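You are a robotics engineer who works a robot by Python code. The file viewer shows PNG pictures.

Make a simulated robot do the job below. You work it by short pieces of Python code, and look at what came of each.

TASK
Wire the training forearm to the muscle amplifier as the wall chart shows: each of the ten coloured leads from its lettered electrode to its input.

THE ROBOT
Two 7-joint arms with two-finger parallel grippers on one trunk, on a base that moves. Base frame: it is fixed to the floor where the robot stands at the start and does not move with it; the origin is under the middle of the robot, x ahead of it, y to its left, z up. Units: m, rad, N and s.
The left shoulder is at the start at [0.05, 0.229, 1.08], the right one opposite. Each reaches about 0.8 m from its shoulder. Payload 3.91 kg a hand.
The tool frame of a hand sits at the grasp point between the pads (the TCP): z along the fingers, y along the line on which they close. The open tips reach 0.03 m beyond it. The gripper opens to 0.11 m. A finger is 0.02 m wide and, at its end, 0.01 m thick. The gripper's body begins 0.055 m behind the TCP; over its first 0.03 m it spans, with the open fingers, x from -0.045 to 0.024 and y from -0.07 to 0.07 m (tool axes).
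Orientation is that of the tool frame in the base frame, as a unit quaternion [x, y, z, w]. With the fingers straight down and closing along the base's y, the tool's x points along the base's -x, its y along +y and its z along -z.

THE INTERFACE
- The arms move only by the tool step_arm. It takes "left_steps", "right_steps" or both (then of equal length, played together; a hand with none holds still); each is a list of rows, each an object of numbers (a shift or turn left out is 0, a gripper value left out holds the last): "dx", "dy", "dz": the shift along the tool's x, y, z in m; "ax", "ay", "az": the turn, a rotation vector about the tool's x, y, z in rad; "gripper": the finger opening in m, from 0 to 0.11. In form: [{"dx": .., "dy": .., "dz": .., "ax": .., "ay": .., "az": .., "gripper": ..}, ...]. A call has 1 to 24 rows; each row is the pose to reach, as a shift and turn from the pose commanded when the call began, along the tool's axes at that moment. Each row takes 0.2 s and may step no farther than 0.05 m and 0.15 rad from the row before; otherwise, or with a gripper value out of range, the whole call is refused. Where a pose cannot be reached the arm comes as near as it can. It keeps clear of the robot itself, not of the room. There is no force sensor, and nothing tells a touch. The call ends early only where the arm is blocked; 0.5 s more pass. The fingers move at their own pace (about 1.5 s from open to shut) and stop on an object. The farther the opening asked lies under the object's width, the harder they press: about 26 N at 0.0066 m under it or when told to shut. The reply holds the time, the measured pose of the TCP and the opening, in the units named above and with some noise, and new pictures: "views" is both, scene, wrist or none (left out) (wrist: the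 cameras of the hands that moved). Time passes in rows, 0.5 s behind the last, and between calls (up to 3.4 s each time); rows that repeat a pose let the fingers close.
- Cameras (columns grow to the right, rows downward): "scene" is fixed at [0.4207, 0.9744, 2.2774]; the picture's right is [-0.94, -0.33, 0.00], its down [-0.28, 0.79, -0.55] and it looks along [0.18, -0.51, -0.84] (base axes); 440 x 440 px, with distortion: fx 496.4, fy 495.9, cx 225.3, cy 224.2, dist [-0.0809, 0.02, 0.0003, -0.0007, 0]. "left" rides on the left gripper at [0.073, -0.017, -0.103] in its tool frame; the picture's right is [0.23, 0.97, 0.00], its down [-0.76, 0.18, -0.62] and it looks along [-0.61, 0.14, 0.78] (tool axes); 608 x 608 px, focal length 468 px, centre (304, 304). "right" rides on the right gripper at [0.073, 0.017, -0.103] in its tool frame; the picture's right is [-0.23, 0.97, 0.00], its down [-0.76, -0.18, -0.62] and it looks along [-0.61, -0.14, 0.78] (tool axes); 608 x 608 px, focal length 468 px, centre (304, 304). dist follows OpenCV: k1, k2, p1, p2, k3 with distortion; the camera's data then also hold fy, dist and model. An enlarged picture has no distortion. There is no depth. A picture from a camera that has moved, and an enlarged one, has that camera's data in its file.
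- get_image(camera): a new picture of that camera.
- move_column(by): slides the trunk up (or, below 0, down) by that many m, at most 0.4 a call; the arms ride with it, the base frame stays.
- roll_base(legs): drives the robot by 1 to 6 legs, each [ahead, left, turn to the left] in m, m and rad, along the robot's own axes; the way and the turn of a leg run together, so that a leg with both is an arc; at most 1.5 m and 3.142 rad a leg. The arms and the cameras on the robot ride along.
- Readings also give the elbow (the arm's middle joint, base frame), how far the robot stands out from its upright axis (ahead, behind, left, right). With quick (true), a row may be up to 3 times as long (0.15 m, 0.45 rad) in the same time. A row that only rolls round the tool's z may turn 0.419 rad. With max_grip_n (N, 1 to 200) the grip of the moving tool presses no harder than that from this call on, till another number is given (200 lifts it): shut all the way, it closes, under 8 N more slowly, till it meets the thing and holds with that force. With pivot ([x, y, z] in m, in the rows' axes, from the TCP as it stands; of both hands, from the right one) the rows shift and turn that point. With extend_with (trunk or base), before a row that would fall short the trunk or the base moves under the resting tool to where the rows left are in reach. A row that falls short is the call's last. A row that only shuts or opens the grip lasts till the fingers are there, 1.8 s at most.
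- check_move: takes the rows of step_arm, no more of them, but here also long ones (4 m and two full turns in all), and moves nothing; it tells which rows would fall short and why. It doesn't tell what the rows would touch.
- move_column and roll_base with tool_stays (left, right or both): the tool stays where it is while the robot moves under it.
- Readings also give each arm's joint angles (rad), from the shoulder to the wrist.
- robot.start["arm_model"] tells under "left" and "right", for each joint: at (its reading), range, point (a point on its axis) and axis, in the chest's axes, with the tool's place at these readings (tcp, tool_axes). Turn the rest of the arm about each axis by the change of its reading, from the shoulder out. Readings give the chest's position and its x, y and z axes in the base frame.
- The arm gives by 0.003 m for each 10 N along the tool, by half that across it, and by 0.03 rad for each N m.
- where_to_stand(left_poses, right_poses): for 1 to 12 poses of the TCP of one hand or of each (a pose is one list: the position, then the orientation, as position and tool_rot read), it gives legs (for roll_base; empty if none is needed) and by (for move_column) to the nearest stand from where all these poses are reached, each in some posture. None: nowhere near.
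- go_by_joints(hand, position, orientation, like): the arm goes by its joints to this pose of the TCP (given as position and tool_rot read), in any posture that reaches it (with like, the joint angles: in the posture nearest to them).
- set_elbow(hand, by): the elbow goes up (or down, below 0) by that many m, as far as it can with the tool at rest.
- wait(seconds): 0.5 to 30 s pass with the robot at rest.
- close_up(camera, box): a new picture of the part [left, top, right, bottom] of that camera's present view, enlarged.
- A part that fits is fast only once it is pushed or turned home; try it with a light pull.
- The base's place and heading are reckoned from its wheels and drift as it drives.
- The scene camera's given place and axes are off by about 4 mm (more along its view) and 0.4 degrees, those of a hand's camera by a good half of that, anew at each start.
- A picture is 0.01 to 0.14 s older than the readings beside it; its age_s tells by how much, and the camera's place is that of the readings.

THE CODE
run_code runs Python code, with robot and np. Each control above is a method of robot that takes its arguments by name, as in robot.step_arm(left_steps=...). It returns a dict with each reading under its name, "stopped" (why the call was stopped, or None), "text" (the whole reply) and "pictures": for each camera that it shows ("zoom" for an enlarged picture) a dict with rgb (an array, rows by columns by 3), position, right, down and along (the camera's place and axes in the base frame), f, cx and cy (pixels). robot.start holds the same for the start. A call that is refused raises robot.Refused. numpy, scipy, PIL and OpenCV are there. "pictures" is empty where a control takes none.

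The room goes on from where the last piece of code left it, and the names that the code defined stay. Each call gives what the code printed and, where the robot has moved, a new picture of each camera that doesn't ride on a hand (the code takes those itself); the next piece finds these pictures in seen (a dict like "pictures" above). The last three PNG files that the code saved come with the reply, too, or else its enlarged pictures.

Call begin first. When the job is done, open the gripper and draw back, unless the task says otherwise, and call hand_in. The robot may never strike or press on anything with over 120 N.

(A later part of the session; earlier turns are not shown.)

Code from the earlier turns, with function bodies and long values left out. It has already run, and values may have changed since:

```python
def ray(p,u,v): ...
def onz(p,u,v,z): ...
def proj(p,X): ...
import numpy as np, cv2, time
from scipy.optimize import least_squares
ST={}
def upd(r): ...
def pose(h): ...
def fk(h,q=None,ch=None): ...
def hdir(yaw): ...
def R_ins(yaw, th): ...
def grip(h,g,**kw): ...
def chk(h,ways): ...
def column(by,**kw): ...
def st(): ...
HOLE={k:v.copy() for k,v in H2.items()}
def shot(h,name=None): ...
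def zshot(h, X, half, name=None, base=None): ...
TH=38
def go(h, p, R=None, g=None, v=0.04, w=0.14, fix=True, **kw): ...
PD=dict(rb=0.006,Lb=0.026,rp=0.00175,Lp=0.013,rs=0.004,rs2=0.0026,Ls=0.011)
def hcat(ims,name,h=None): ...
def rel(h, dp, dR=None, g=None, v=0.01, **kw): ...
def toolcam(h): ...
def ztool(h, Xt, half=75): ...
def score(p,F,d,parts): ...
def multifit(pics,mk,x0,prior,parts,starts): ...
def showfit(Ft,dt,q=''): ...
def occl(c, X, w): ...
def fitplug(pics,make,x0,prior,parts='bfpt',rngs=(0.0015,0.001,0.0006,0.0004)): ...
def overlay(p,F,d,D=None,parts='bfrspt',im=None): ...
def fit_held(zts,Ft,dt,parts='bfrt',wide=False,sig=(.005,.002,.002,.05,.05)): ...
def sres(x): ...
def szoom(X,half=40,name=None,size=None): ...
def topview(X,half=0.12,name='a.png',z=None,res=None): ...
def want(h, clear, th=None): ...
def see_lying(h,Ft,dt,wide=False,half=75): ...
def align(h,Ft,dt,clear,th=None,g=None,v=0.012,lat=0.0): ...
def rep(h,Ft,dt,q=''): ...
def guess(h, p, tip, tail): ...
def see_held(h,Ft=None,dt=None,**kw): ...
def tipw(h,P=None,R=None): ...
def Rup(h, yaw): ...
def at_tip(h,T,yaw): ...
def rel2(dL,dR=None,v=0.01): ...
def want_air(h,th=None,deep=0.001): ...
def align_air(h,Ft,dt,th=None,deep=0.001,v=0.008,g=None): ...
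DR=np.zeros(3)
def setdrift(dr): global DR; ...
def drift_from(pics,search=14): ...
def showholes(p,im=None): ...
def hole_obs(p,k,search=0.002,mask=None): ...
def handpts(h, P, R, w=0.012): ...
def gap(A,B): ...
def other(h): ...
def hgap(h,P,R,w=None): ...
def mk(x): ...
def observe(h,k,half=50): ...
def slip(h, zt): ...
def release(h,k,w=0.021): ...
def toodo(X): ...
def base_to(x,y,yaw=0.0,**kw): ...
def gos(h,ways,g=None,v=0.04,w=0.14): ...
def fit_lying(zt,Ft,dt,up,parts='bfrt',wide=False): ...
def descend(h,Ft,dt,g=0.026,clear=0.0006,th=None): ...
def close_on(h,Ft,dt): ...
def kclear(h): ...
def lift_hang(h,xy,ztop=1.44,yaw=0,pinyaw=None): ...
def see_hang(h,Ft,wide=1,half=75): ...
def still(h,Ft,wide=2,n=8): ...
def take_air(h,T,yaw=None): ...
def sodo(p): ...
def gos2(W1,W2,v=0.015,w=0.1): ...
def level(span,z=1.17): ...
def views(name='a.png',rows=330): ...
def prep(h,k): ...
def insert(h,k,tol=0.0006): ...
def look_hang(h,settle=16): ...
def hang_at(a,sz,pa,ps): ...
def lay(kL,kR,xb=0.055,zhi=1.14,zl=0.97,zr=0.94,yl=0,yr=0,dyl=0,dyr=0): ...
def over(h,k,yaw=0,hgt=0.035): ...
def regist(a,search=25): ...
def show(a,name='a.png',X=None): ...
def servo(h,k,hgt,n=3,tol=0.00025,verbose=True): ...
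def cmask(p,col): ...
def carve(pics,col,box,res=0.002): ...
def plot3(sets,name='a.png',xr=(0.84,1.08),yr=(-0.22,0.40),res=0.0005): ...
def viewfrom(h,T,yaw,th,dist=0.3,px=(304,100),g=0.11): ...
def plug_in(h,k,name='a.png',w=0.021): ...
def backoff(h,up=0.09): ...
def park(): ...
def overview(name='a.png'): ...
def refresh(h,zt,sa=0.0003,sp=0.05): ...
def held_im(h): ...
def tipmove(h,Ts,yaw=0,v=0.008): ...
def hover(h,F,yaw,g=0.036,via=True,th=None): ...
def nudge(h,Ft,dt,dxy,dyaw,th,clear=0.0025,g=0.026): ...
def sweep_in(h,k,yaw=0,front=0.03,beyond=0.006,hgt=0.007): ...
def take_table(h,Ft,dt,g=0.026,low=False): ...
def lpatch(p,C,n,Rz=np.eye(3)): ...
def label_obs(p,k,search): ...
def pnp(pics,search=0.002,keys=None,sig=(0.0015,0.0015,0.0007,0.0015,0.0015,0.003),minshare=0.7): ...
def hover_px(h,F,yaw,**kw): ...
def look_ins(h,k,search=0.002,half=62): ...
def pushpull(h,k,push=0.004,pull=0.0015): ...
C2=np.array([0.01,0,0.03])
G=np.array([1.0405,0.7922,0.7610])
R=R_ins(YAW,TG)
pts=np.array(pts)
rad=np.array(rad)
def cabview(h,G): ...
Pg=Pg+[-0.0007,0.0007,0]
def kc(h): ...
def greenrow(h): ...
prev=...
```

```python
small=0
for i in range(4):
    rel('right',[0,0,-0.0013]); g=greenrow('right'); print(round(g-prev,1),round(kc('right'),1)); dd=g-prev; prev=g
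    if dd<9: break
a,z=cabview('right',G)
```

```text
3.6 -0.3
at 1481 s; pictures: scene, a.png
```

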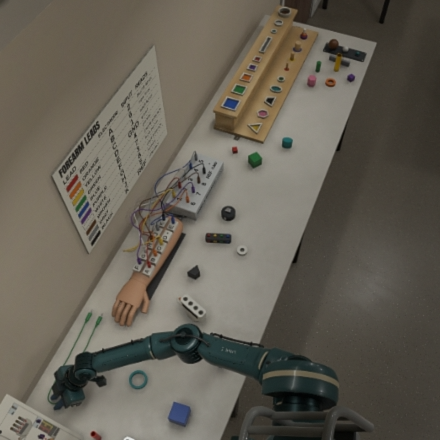

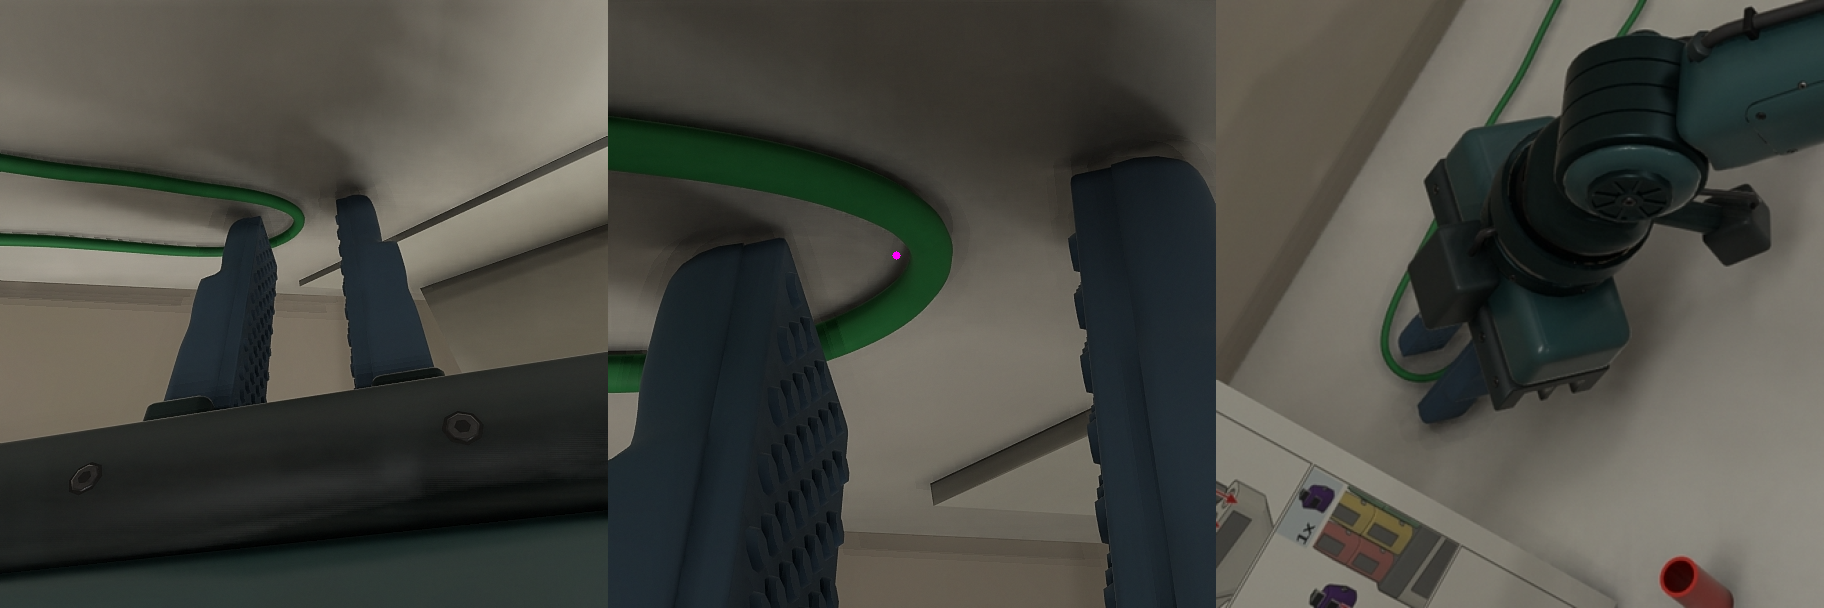

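```python
rel('right',[0,0,-0.001]); g=greenrow('right'); print(round(g-prev,1)); prev=g
rel('right',[0,0,0.0018]); g=greenrow('right'); print(round(g-prev,1)); prev=g
print('w',grip('right',0.0)); z0=zshot('right',(300,215),70)
rel('right',[0,-0.005,0.03],v=0.006); upd(robot.wait(seconds=0.6)); print(ST['right_width'])
z1=zshot('right',(300,215),70); s=szoom([1.0,0.7,0.8],60,None,608); hcat([z0['rgb'],z1['rgb'],s['rgb']],'a.png',608)
```

```text
1.7
1.4
w 0.0016
0.0015
at 1485 s; pictures: scene, a.png
```

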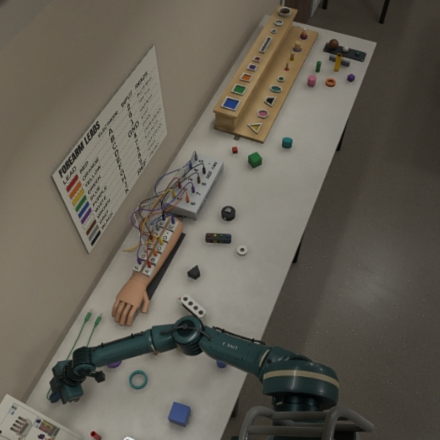

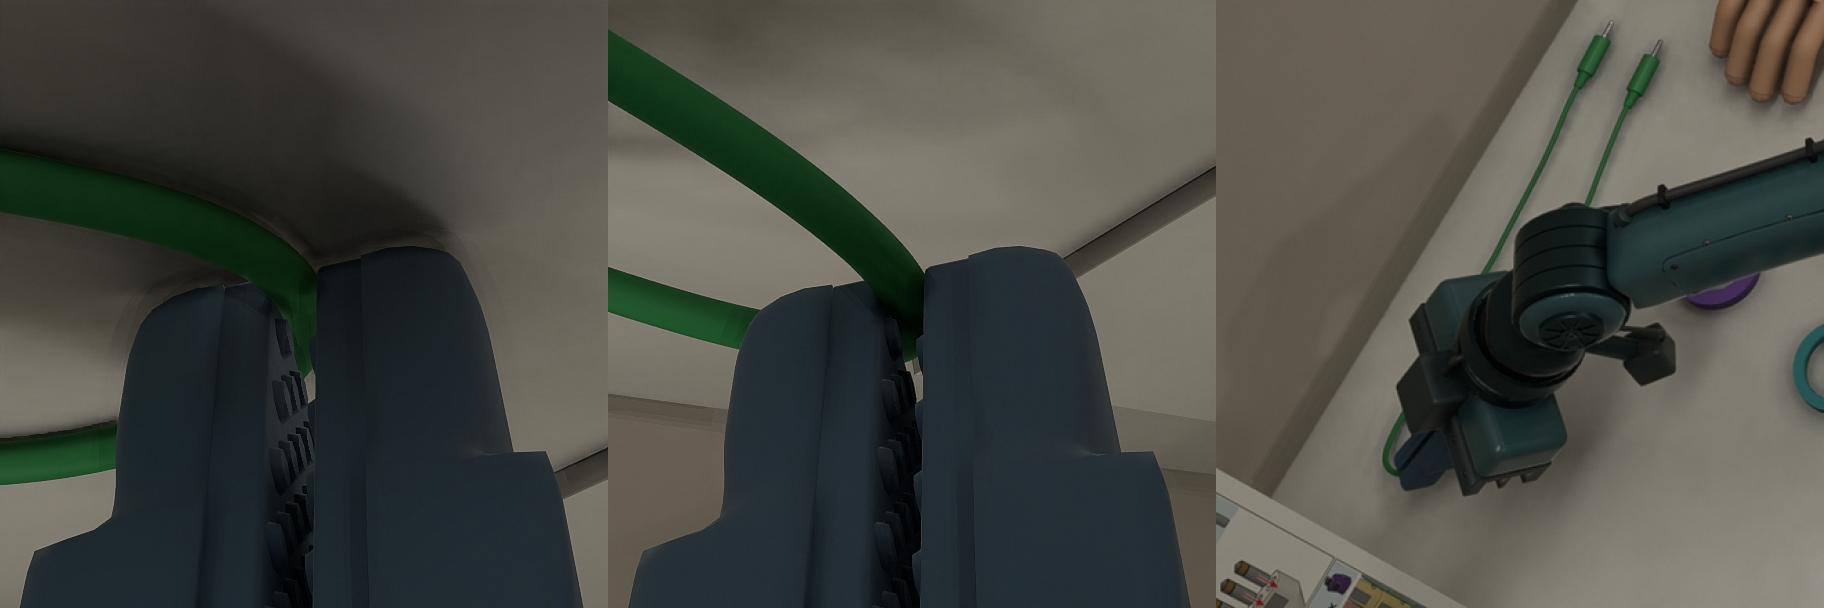

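```python
P,R=pose('right'); R1=R_ins(35,40); R2=R_ins(25,40)
ways=[(P+[-0.008,-0.03,0.08],R),(P+[-0.016,-0.10,0.18],R1),(P+[-0.022,-0.17,0.24],R1)]
gos('right',ways,v=0.008,w=0.05); upd(robot.wait(seconds=0.6)); print(ST['right_width'])
z1=zshot('right',(300,215),70); s=szoom([1.0,0.6,0.85],60,None,608); hcat([shot('right')['rgb'],z1['rgb'],s['rgb']],'a.png',608)
```

```text
0.0015
at 1494 s; pictures: scene, a.png
```

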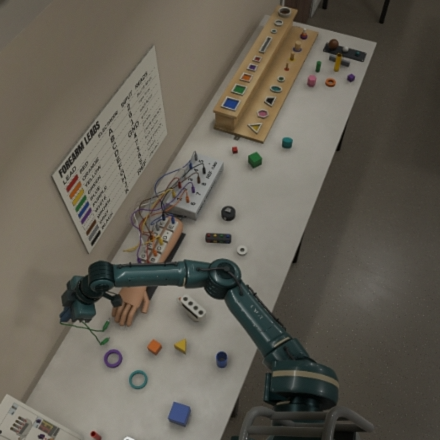

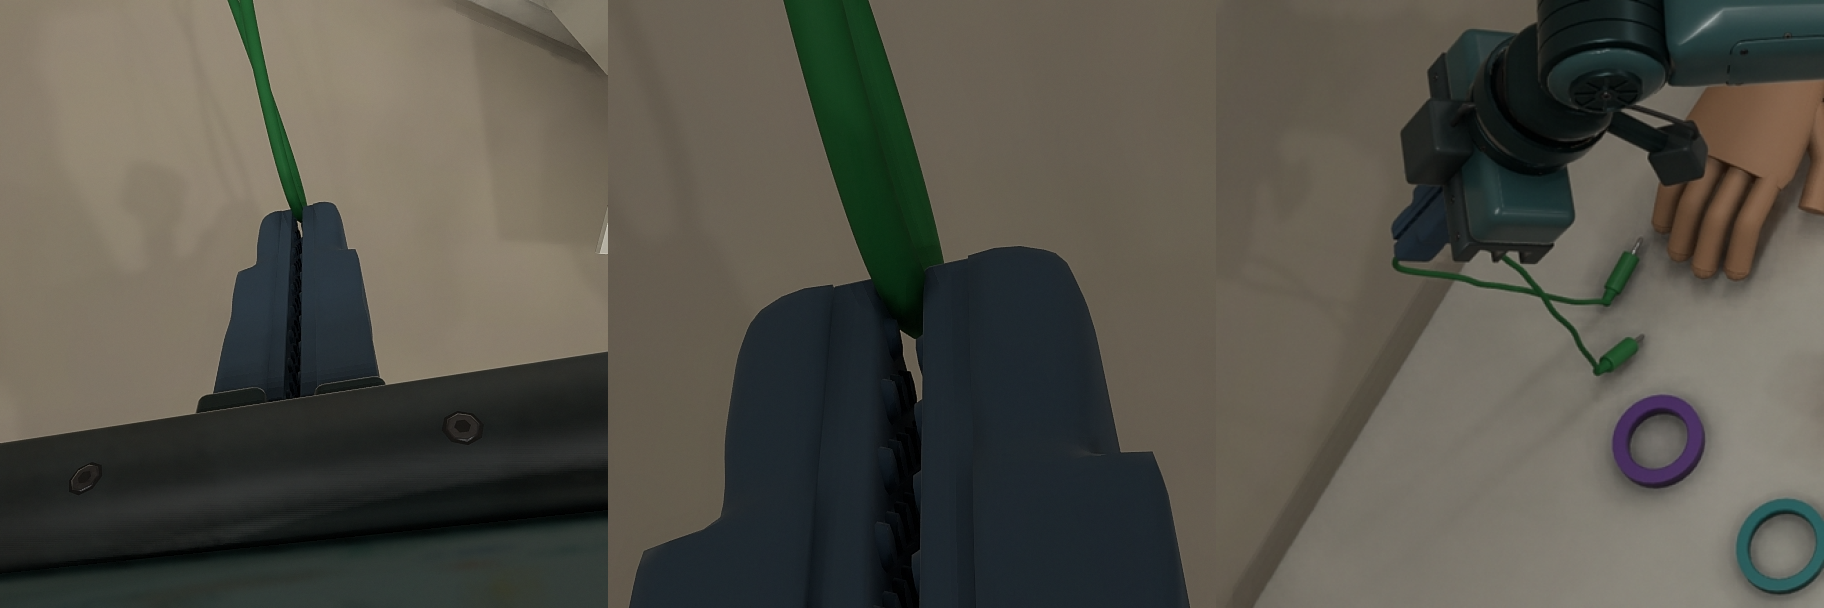

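```python
P,R=pose('right')
gos('right',[(P+[-0.008,-0.015,0.08],R),(P+[-0.02,-0.02,0.20],R2)],v=0.008,w=0.05); upd(robot.wait(seconds=1)); print(ST['right_width'],ST['right_position'])
s0=szoom([0.95,0.6,0.92],70,None,608)
gos('right',[(P+[-0.10,-0.04,0.24],R_ins(15,40)),(P+[-0.22,-0.05,0.25],R_ins(10,40))],v=0.01,w=0.05); upd(robot.wait(seconds=1)); print(ST['right_width'],ST['right_position'])
z1=zshot('right',(300,215),70); s=szoom([0.8,0.57,1.0],90,None,608); hcat([s0['rgb'],z1['rgb'],s['rgb']],'a.png',608)
```

```text
0.0014 [0.986, 0.5926, 1.2593]
0.0008 [0.7888, 0.5594, 1.3089]
at 1509 s; pictures: scene, a.png
```

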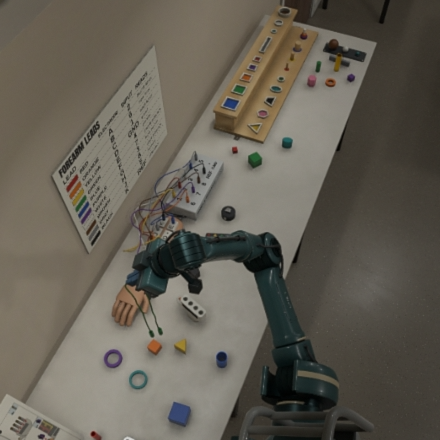

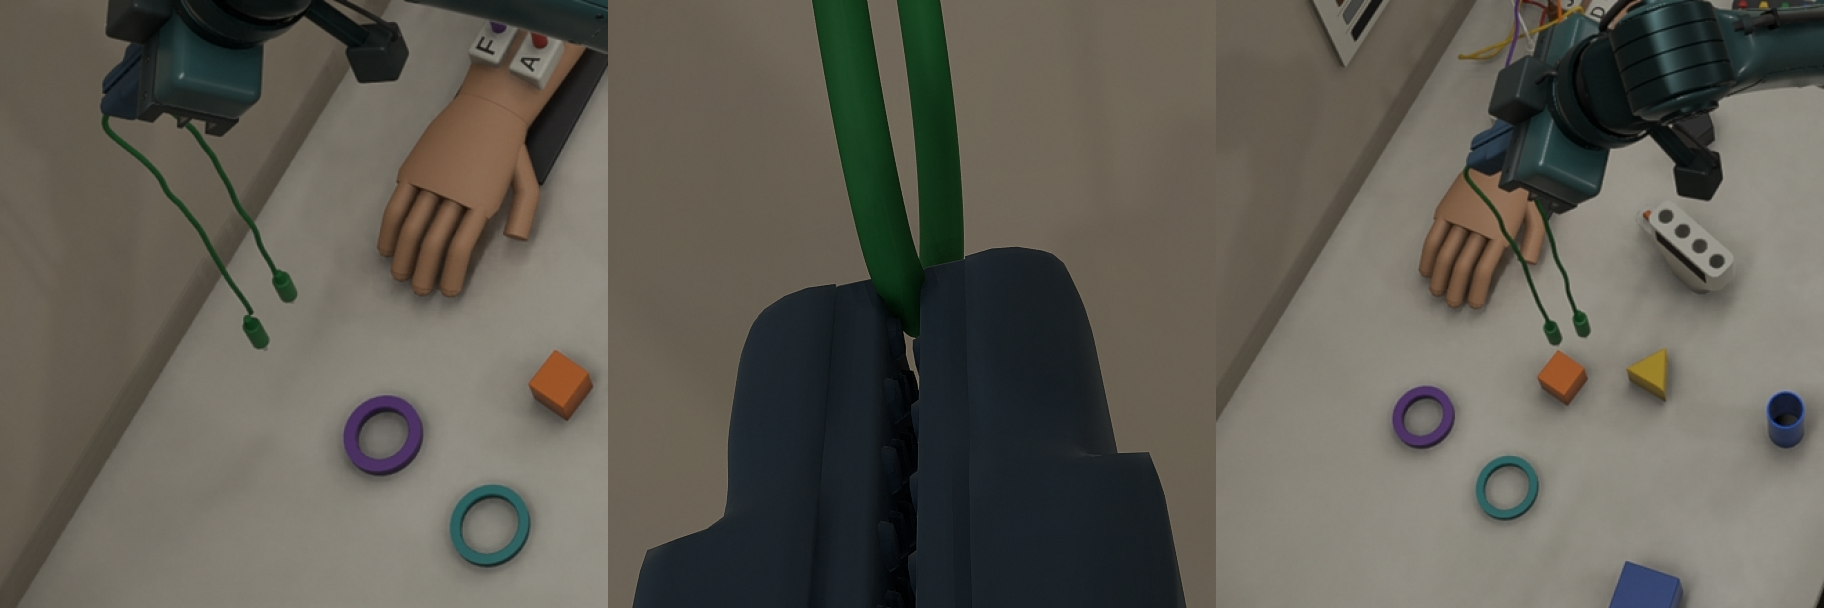

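```python
P,R=pose('right'); print(ST['right_width'],ST['chest position'],ST['left_position'],ST['left_joint angles'])
Pn=np.array([0.765,0.72,1.30]); Fw=np.array([0.78,0.72,0.965]); yaw=-30; RL=R_ins(yaw,TH); Fd,dd,up=want_air('left'); PL=Fw-RL@Fd-0.11*hdir(yaw)
print(chk('right',[(Pn,R)]),chk('left',[(PL,RL)]))
gos2([(PL,RL)],[(Pn,R)]) if False else None
go('right',Pn,R,v=0.012); print(ST['right_width'])
go('left',PL,RL,g=0.1); print(ST['right_width'],ST['stands out'])
a=shot('left'); sz=szoom(Fw+[-0.02,0.015,0],36); hcat([a['rgb'],sz['rgb'],zshot('right',(300,215),70)['rgb']],'a.png',608)
```

```text
0.0008 [0.297, 0.8178, 1.1081] [0.6787, 1.0641, 1.1224] [1.283, 0.702, -0.756, 2.459, 0.742, -1.993, 1.154]
every row is in reach every row is in reach
0.0008
0.0008 [0.468, 0.295, 0.316, 0.484]
at 1518 s; pictures: scene, a.png
```

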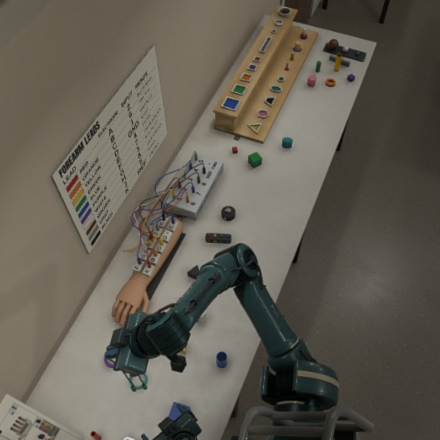

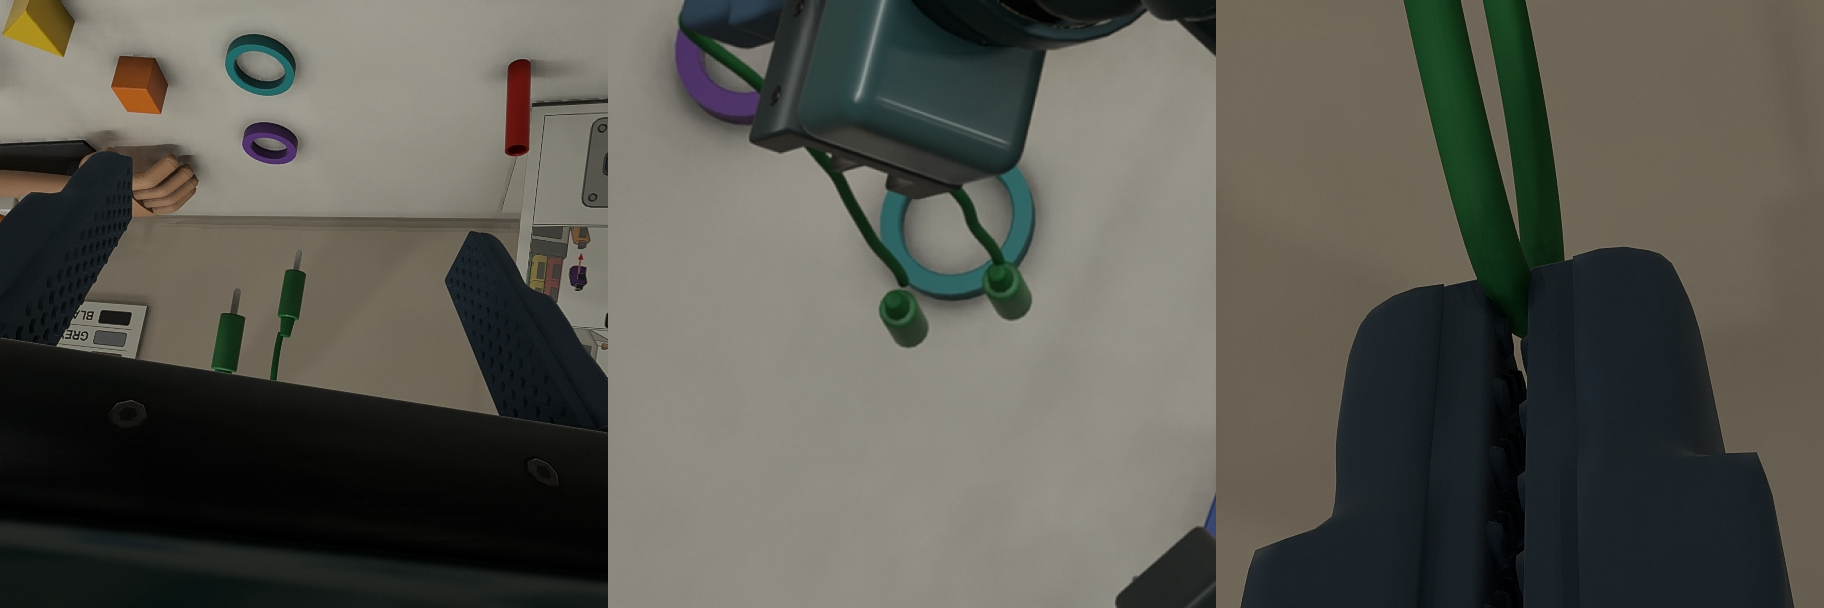

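```python
upd(robot.wait(seconds=8)); print(ST['right_width'])
a=shot('left'); sz=szoom(Fw+[-0.02,0.015,0],36); z=zshot('left',(262,315),75)
hcat([a['rgb'],sz['rgb'],z['rgb']],'a.png',608); print(PD)
```

```text
0.0008
{'rb': 0.00587, 'Lb': 0.0267, 'rp': 0.0017, 'Lp': 0.0135, 'rs': 0.0038684, 'rs2': 0.002545, 'Ls': 0.011198}
at 1530 s; pictures: scene, a.png
```

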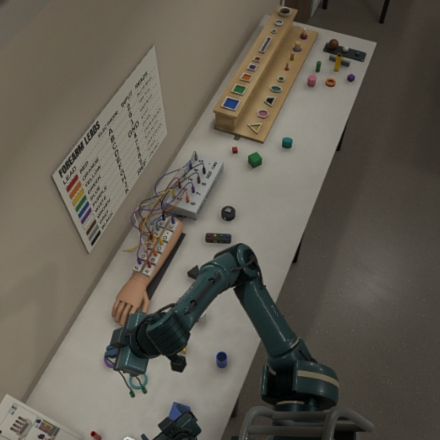

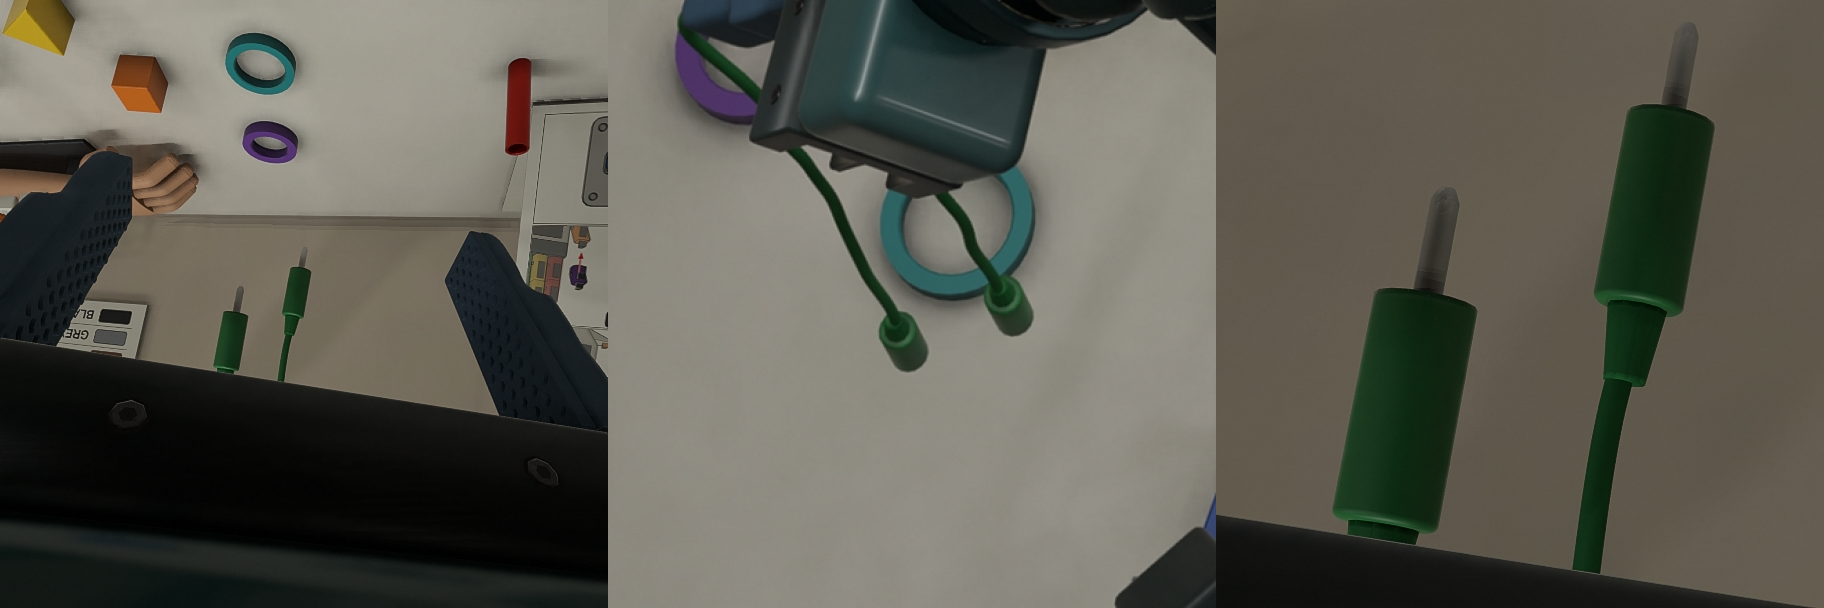

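```python
def atdepth(p,u,v,dep):
    o,d=ray(p,u,v); return o+d*dep/np.dot(d,p['along'])
T1=atdepth(z,231,187,z['f']*0.01174/101); T2=atdepth(z,472,23,z['f']*0.01174/87); print(T1,T2,T2-T1)
ims=take_air('left',T1,yaw=-30); hcat(ims+[shot('left')['rgb']],'a.png',450); print(ST['right_width'])
```

```text
[0.749  0.7209 0.9772] [0.7838 0.7333 0.9422] [ 0.0348  0.0124 -0.035 ]
F [-23.76  -3.79  64.78] theta 38.12 side 0.08 tip [-15.43  -3.77  75.41] {'inl': 1.0, 'med': 0.027, 'n': 45, 'rb': 0.062}
F [ 7.28 -1.5  39.68] theta 38.12 side 0.00 tip [15.62 -1.5  50.3 ] {'inl': 1.0, 'med': 0.019, 'n': 45, 'rb': 0.047}
width 0.0102
left refresh ax -0.04 lat 0.19 side 0.06 pivot -0.10 {'inl': 1.0, 'med': 0.014, 'n': 31}
0.0008
at 1546 s; pictures: scene, a.png
```

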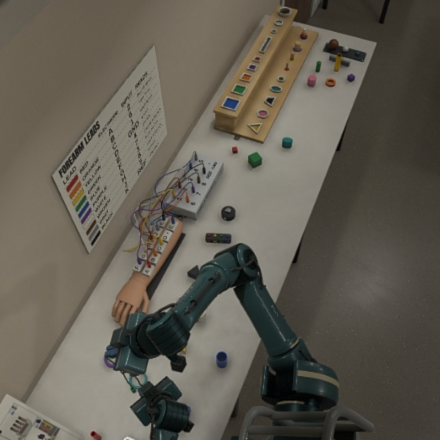

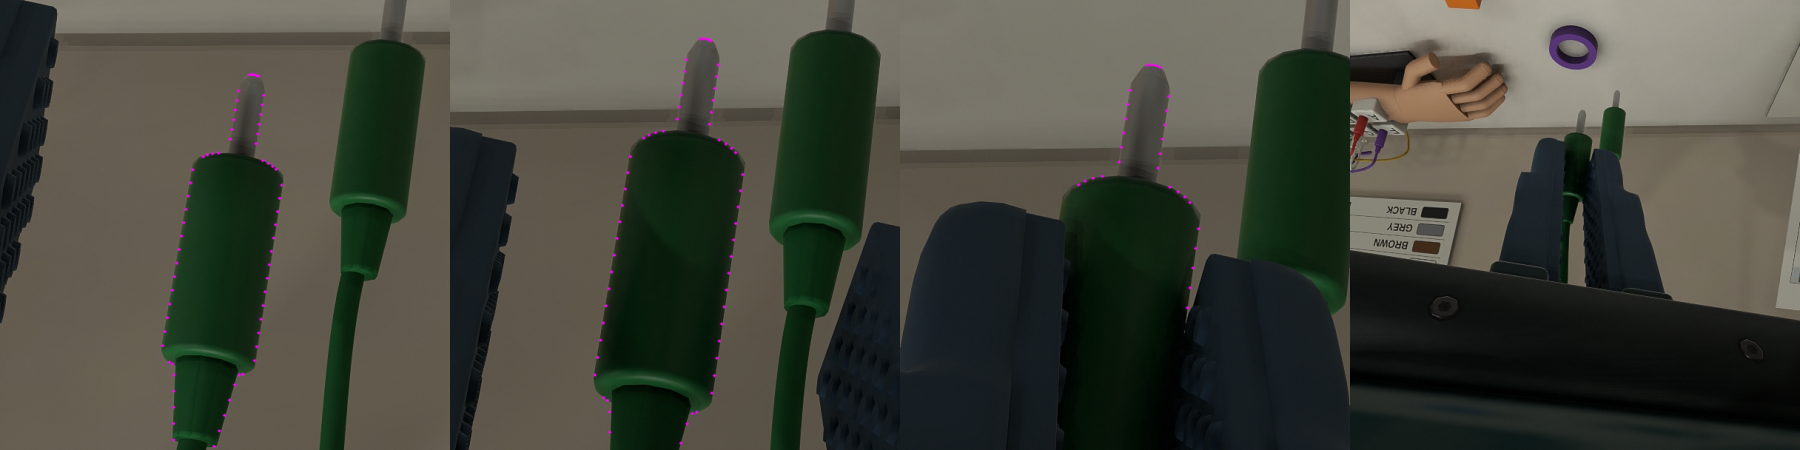

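```python
P,R=pose('left'); go('left',P+[-0.015,0.01,0.025],R,v=0.01)
column(0.12); base_to(0.30,0.82,0.0); print(ST['robot x, y, heading'])
base_to(0.12,0.80); base_to(0.12,0.25); print(ST['robot x, y, heading'],ST['right_width'],ST['chest position'])
TL=tipw('left'); PR,RR=pose('right'); print(TL,PR+RR@C2)
s=szoom(TL+[0,0,0.1],80,None,608); hcat([shot('left')['rgb'],s['rgb']],'a.png',608)
```

```text
[0.2963, 0.818, -0.012]
[0.1232, 0.2579, -0.012] 0.0008 [0.1197, 0.2587, 1.2272]
[0.531  0.0798 1.1228] [0.5687 0.0666 1.3898]
at 1558 s; pictures: scene, a.png
```

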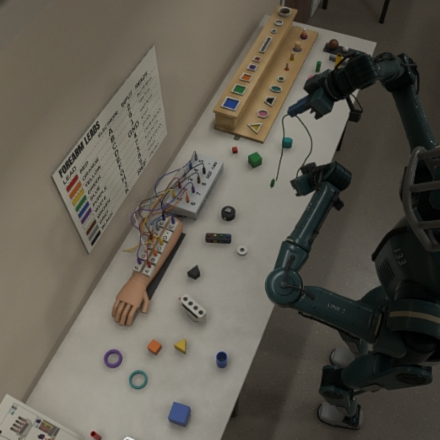

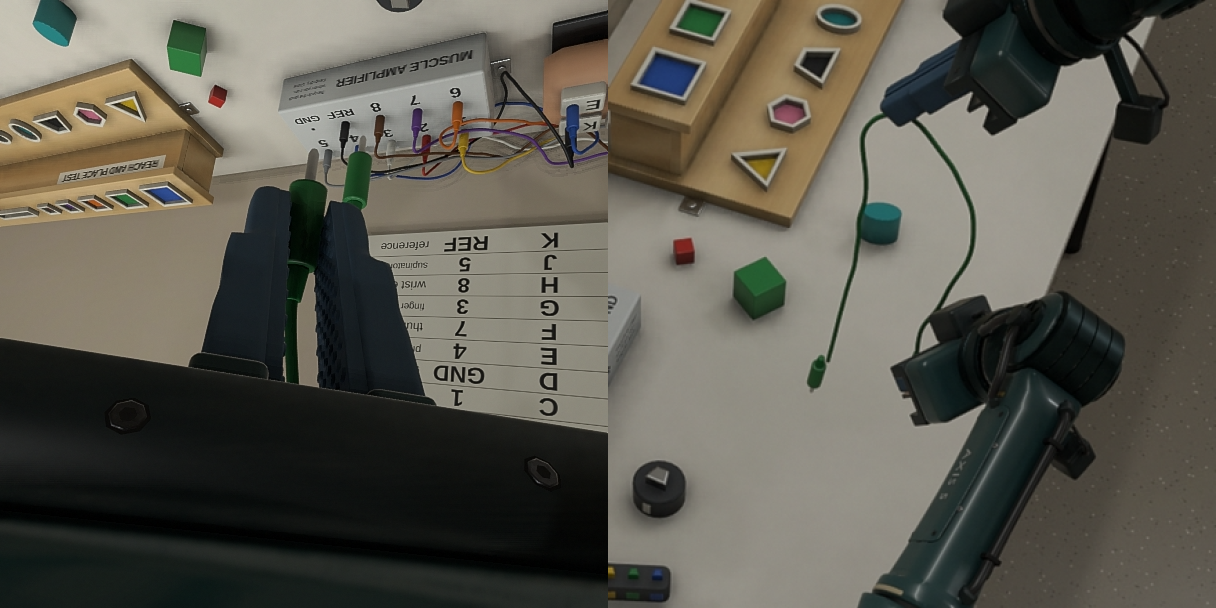

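```python
base_to(0.10,0.03,tool_stays='both'); print(ST['robot x, y, heading'],ST['stopped'])
def pinch(X,yaw,th=40):
    R=R_ins(yaw,th); return np.array(X)-R@C2,R
W1=[at_tip('left',[0.56,0.16,1.22],-25),at_tip('left',[0.57,0.17,1.33],-15),at_tip('left',[0.58,0.16,1.42],-5)]
W2=[pinch([0.60,0.02,1.37],20),pinch([0.61,0.01,1.34],28),pinch([0.625,0.06,1.33],35)]
gos2(W1,W2,v=0.012); upd(robot.wait(seconds=2)); print(ST['right_width'])
s=szoom([0.6,0.1,1.25],90,None,608); hcat([shot('left')['rgb'],s['rgb'],shot('right')['rgb']],'a.png',608)
```

```text
[0.0954, 0.0256, -0.013] None
0.0009
at 1576 s; pictures: scene, a.png
```

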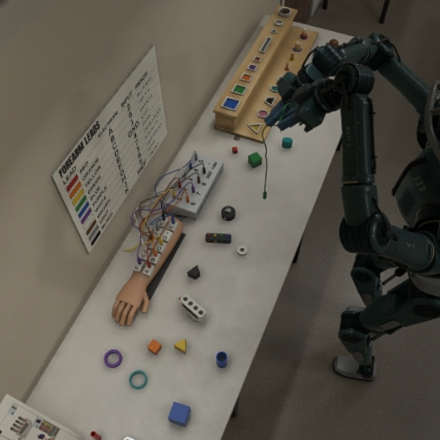

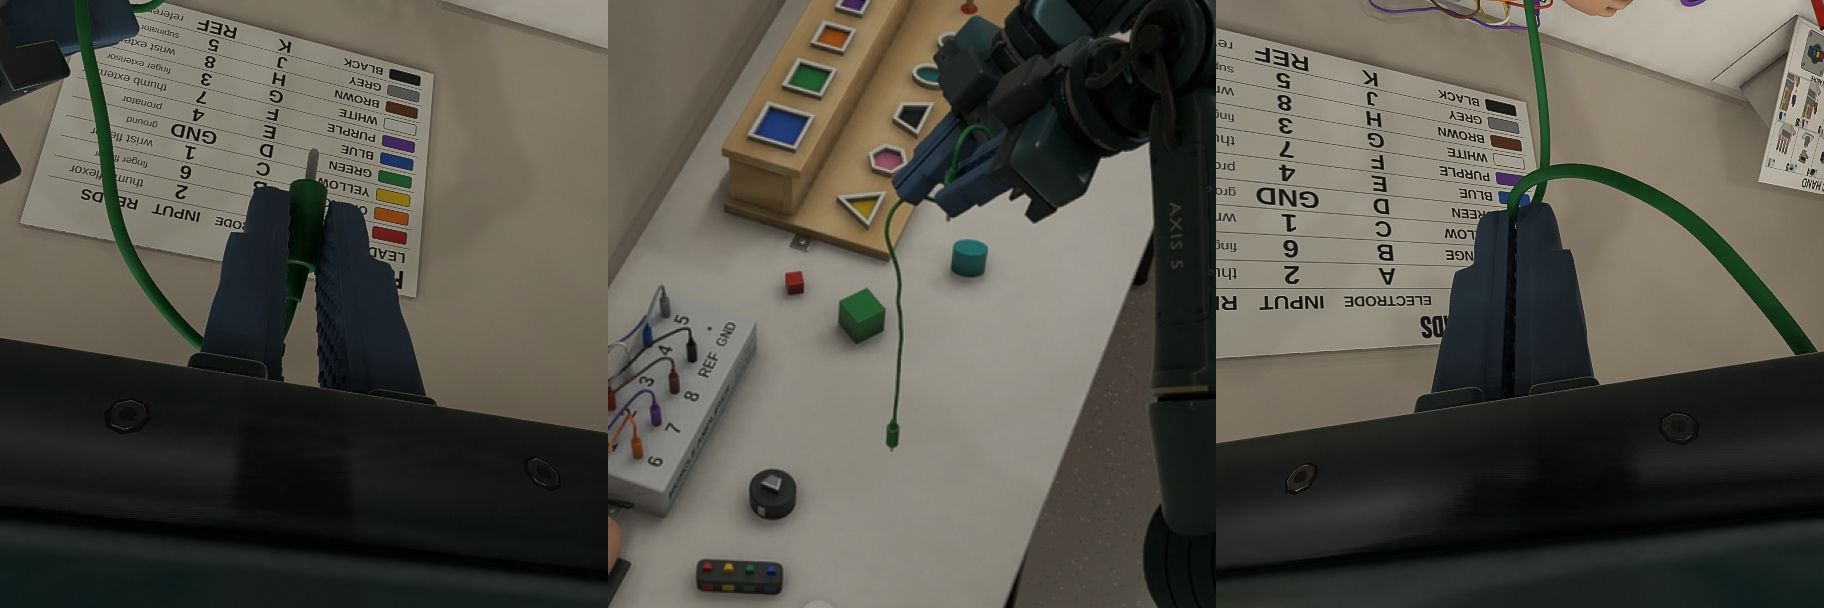

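```python
gos('right',[pinch([0.625,0.085,1.305],35)],v=0.008); grip('right',0.025)
P,R=pose('right'); go('right',P-0.05*R[:,2]*[1,1,0]+[0,-0.06,0],R,v=0.015)
P,R=pose('right'); go('right',P+[-0.04,-0.05,-0.15],R,v=0.03)
a,sz=look_hang('right',settle=22)
```

```text
at 1610 s; pictures: scene, a.png
```

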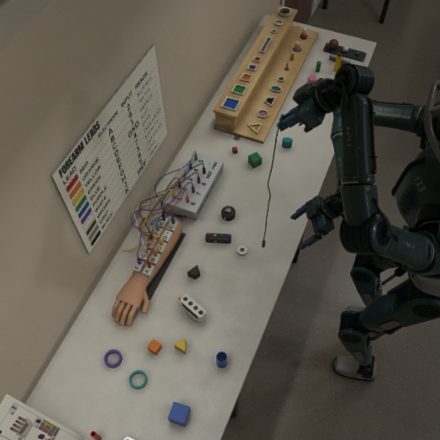

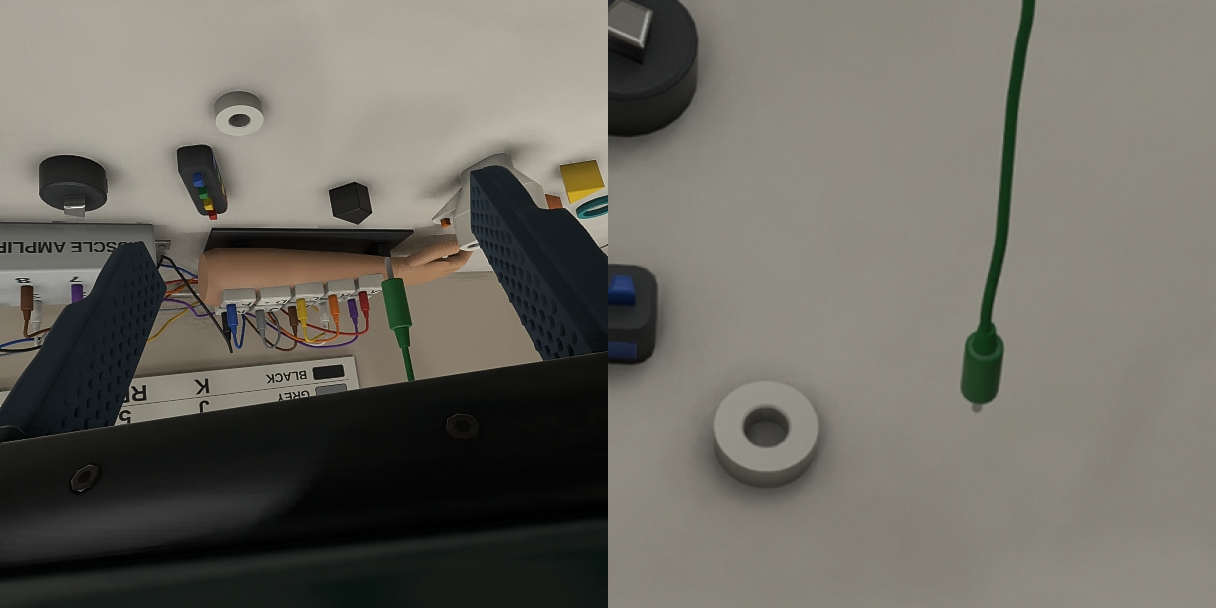

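```python
def tipnow(h,px):
    z=zshot(h,px,70); im=z['rgb'].astype(float); g=im[...,1]-(im[...,0]+im[...,2])/2; m=(g>14).astype(np.uint8); m=cv2.morphologyEx(m,cv2.MORPH_OPEN,np.ones((45,45),np.uint8)); ys,xs=np.nonzero(m); return z,(round(xs.mean(),1),round(ys.mean(),1),len(xs)) if len(xs) else None
for i in range(4):
    z,c=tipnow('right',(394,300)); print(ST['time_s'],c); upd(robot.wait(seconds=0.5+0.2*i))
z,c=tipnow('right',(394,300)); hcat([z['rgb'],szoom([0.59,0.16,1.4],50,None,608)['rgb']],'a.png',608)
```

```text
1609.4 (np.float64(318.0), np.float64(346.5), 25131)
1613.5 (np.float64(318.1), np.float64(346.7), 25320)
1614.3 (np.float64(318.3), np.float64(347.1), 25346)
1615.3 (np.float64(318.3), np.float64(346.9), 25462)
at 1617 s; pictures: scene, a.png
```

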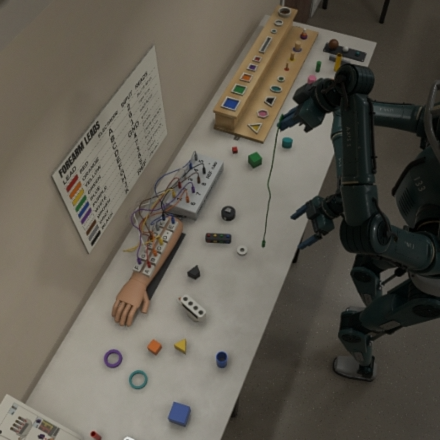

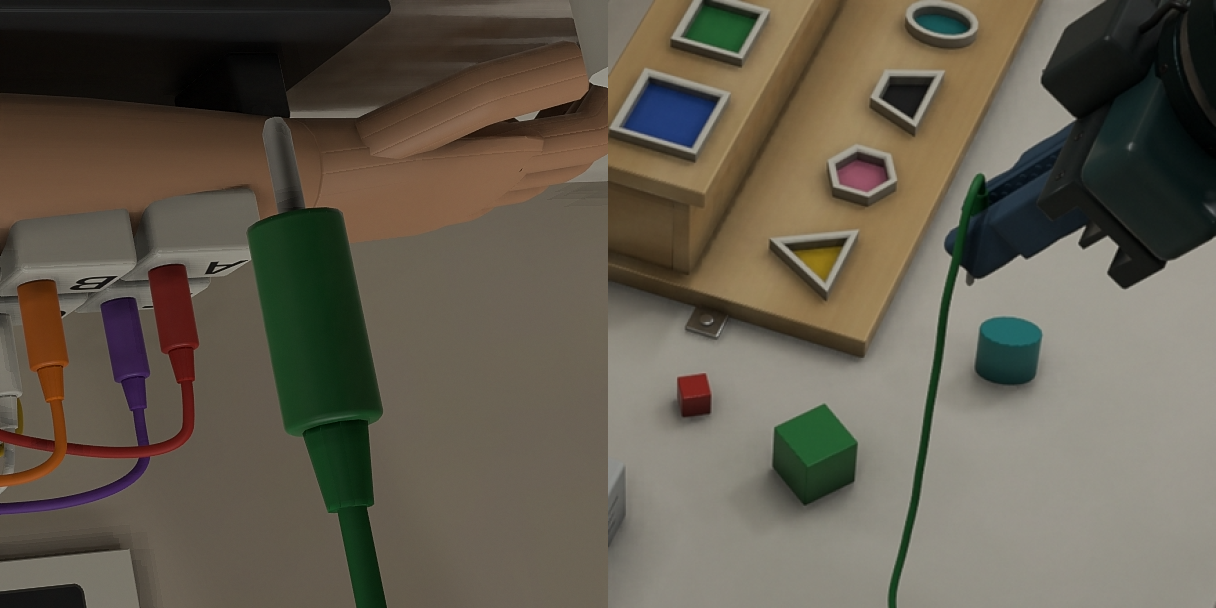

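```python
T=atdepth(z,274,117,z['f']*0.01174/98); print(T,hang_at(a,sz,(387,257),(976,412)))
ims=take_air('right',T); hcat(ims,'a.png',450)
```

```text
[0.5853 0.1823 0.9175] [0.0019, 0.0019]
[0.5749 0.1786 0.9197] [0.5853 0.1823 0.9175]
F [-26.4   -0.25  70.75] theta 37.94 side 0.07 tip [-18.1   -0.23  81.4 ] {'inl': 0.98, 'med': 0.019, 'n': 45, 'rb': -0.001}
F [ 6.64 -0.22 41.36] theta 37.96 side 0.33 tip [14.94 -0.15 52.  ] {'inl': 1.0, 'med': 0.03, 'n': 45, 'rb': 0.039}
width 0.0107
right refresh ax -0.13 lat -0.29 side 0.06 pivot 0.30 {'inl': 0.96, 'med': 0.017, 'n': 26}
at 1628 s; pictures: scene, a.png
```

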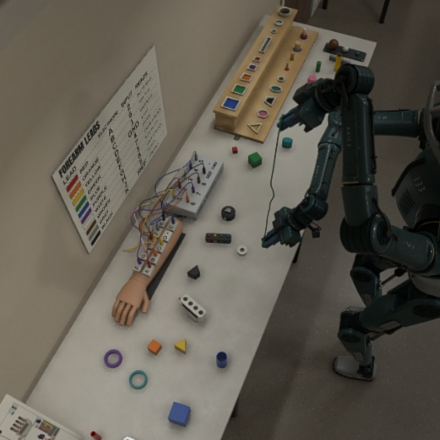

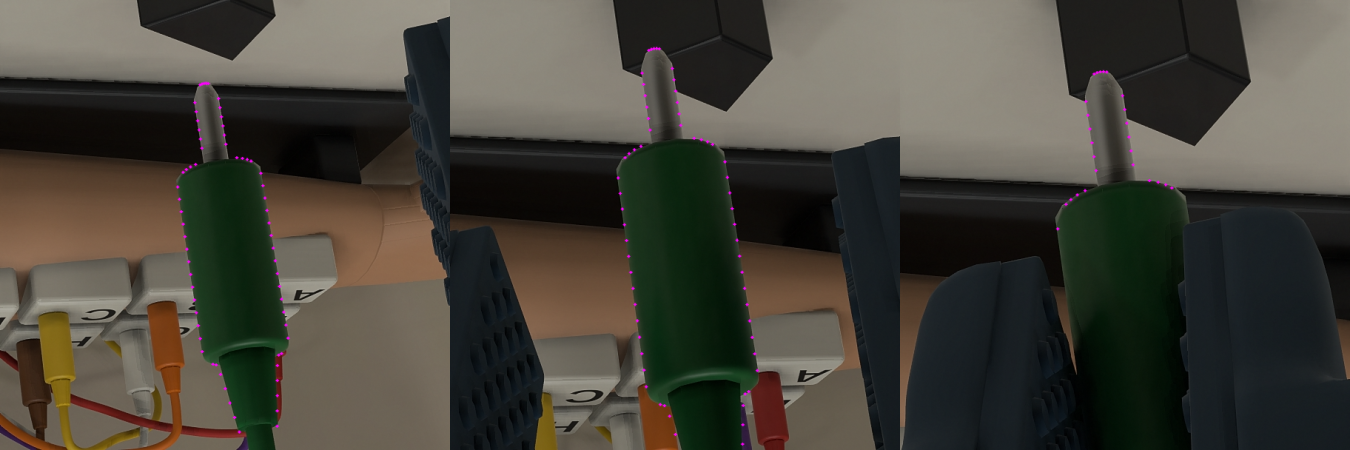

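```python
W1=[at_tip('left',[0.56,0.19,1.36],-35),at_tip('left',[0.54,0.21,1.27],-55),at_tip('left',[0.54,0.24,1.18],-55),at_tip('left',[0.56,0.21,1.18],0)]
W2=[at_tip('right',[0.65,0.08,0.97],20),at_tip('right',[0.67,-0.05,1.07],10),at_tip('right',[0.64,-0.17,1.18],0),at_tip('right',[0.56,-0.15,1.18],0)]
gos2(W1,W2); upd(robot.wait(seconds=1))
hcat([shot('left')['rgb'],szoom([0.58,0.03,1.12],80,None,608)['rgb'],shot('right')['rgb']],'a.png',608); print(ST['left_joint angles'],ST['right_joint angles'],ST['chest position'])
```

```text
[1.895, 0.916, -1.377, 2.18, 1.351, -1.628, 1.251] [1.923, 0.874, -1.414, 2.155, 1.36, -1.597, 1.251] [0.0942, 0.0301, 1.2289]
at 1638 s; pictures: scene, a.png
```

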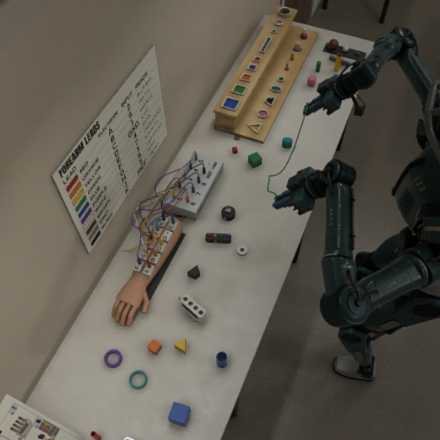

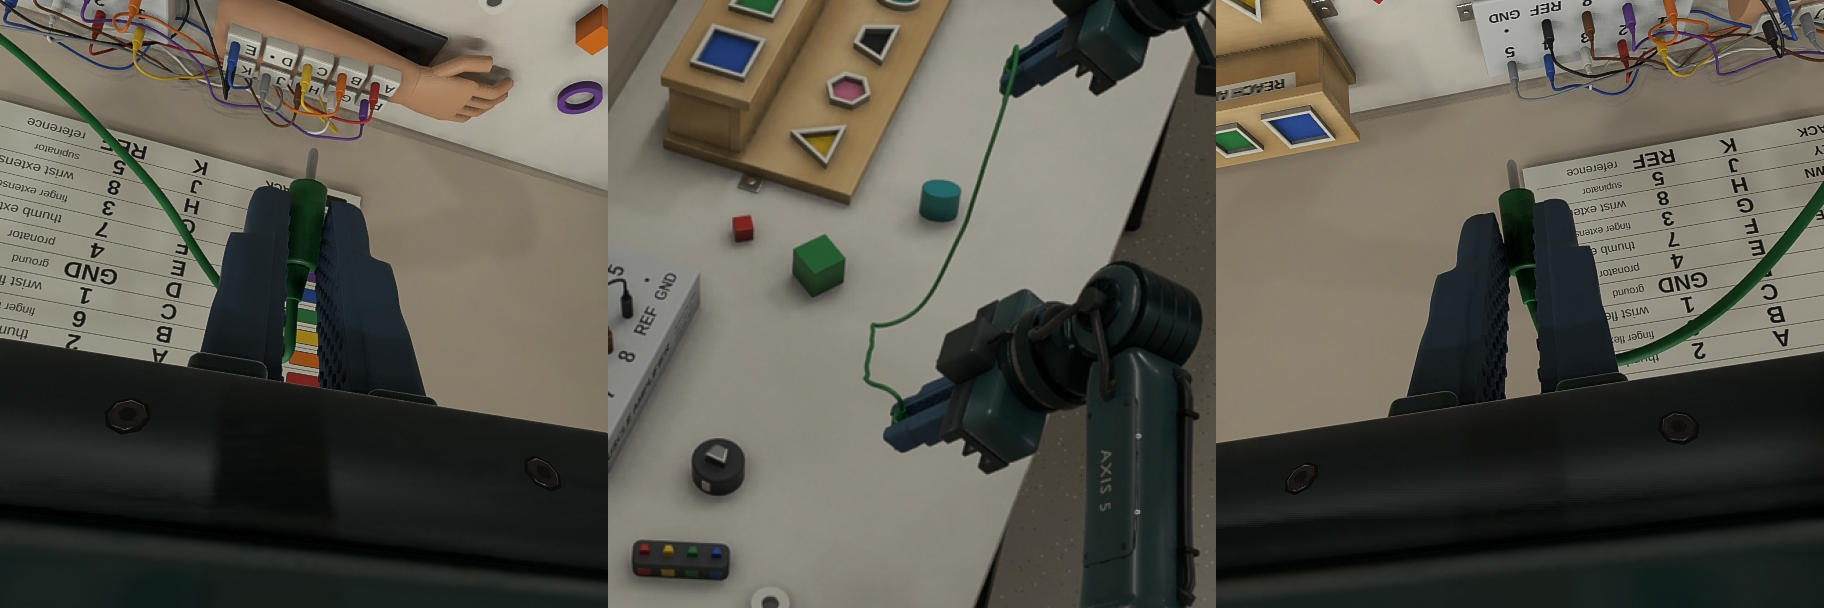

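```python
a=shot('left'); b=shot('right')
print(onz(a,273,57,HOLE['D'][2]),HOLE['D'],onz(b,290,31,HOLE['GND'][2]),HOLE['GND'],DR)
def regman(obs):
    x0=DR.copy()
    def res(x):
        setdrift(x); return np.r_[np.concatenate([(proj(p,HOLE[k])[0]-np.array(uv))/1.5 for p,k,uv in obs]),(x-x0)/[.05,.05,.02]]
    s=least_squares(res,x0,x_scale=.001); setdrift(s.x); print('drift',DR,np.round(s.fun[:-3]*1.5,1))
regman([(a,'D',(273,57)),(b,'GND',(290,31))])
base_to(0.27+DR[0],0.035+DR[1]); print(ST['robot x, y, heading'],ST['stopped'])
hcat([showholes(shot('left')),showholes(shot('right'))],'a.png',608)
```

```text
[0.9139 0.1871 0.8473] [0.917  0.1868 0.8473] [ 0.8866 -0.1692  0.8164] [ 0.8959 -0.1678  0.8164] [ 0.0127 -0.0173 -0.0059]
drift [ 0.0075 -0.0181 -0.02  ] [-0.7 -0.6  0.9  0.2]
[0.2758, 0.0222, -0.019] None
at 1640 s; pictures: scene, a.png
```

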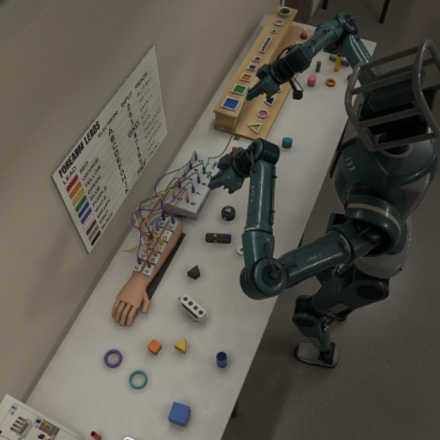

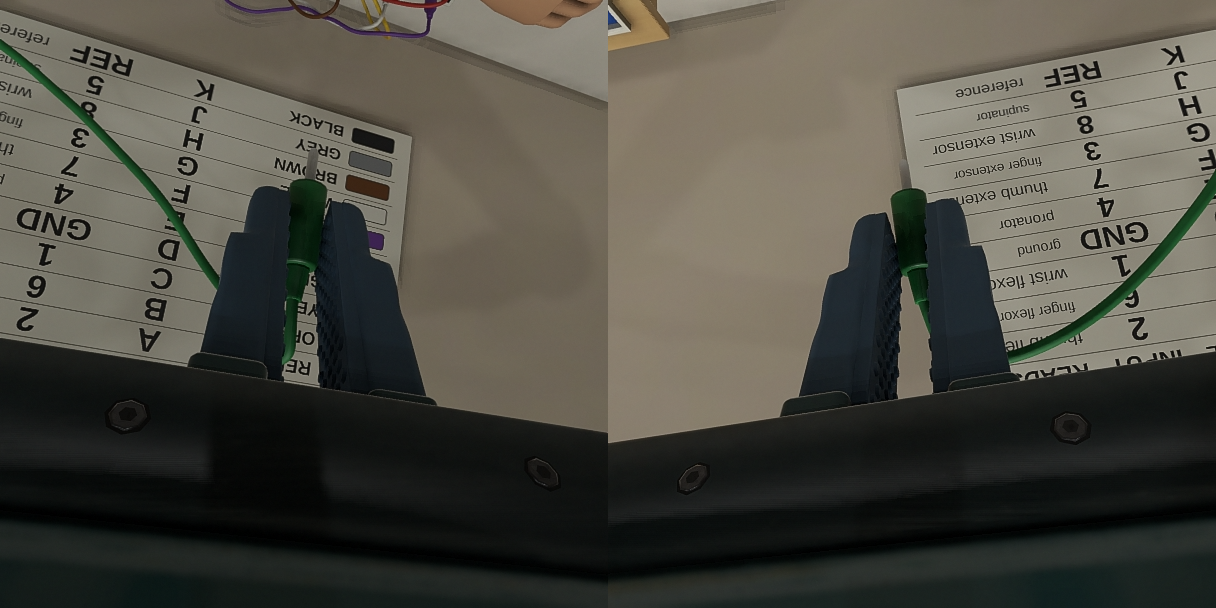

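```python
lay('D','GND',zhi=1.16,xb=0.05,zl=0.98,zr=0.95,yr=12)
a=shot('right'); b=shot('left'); p=szoom([0.93,0.05,0.88],70,None,608)
hcat([b['rgb'],p['rgb'],a['rgb']],'a.png',608)
```

```text
at 1656 s; pictures: scene, a.png
```

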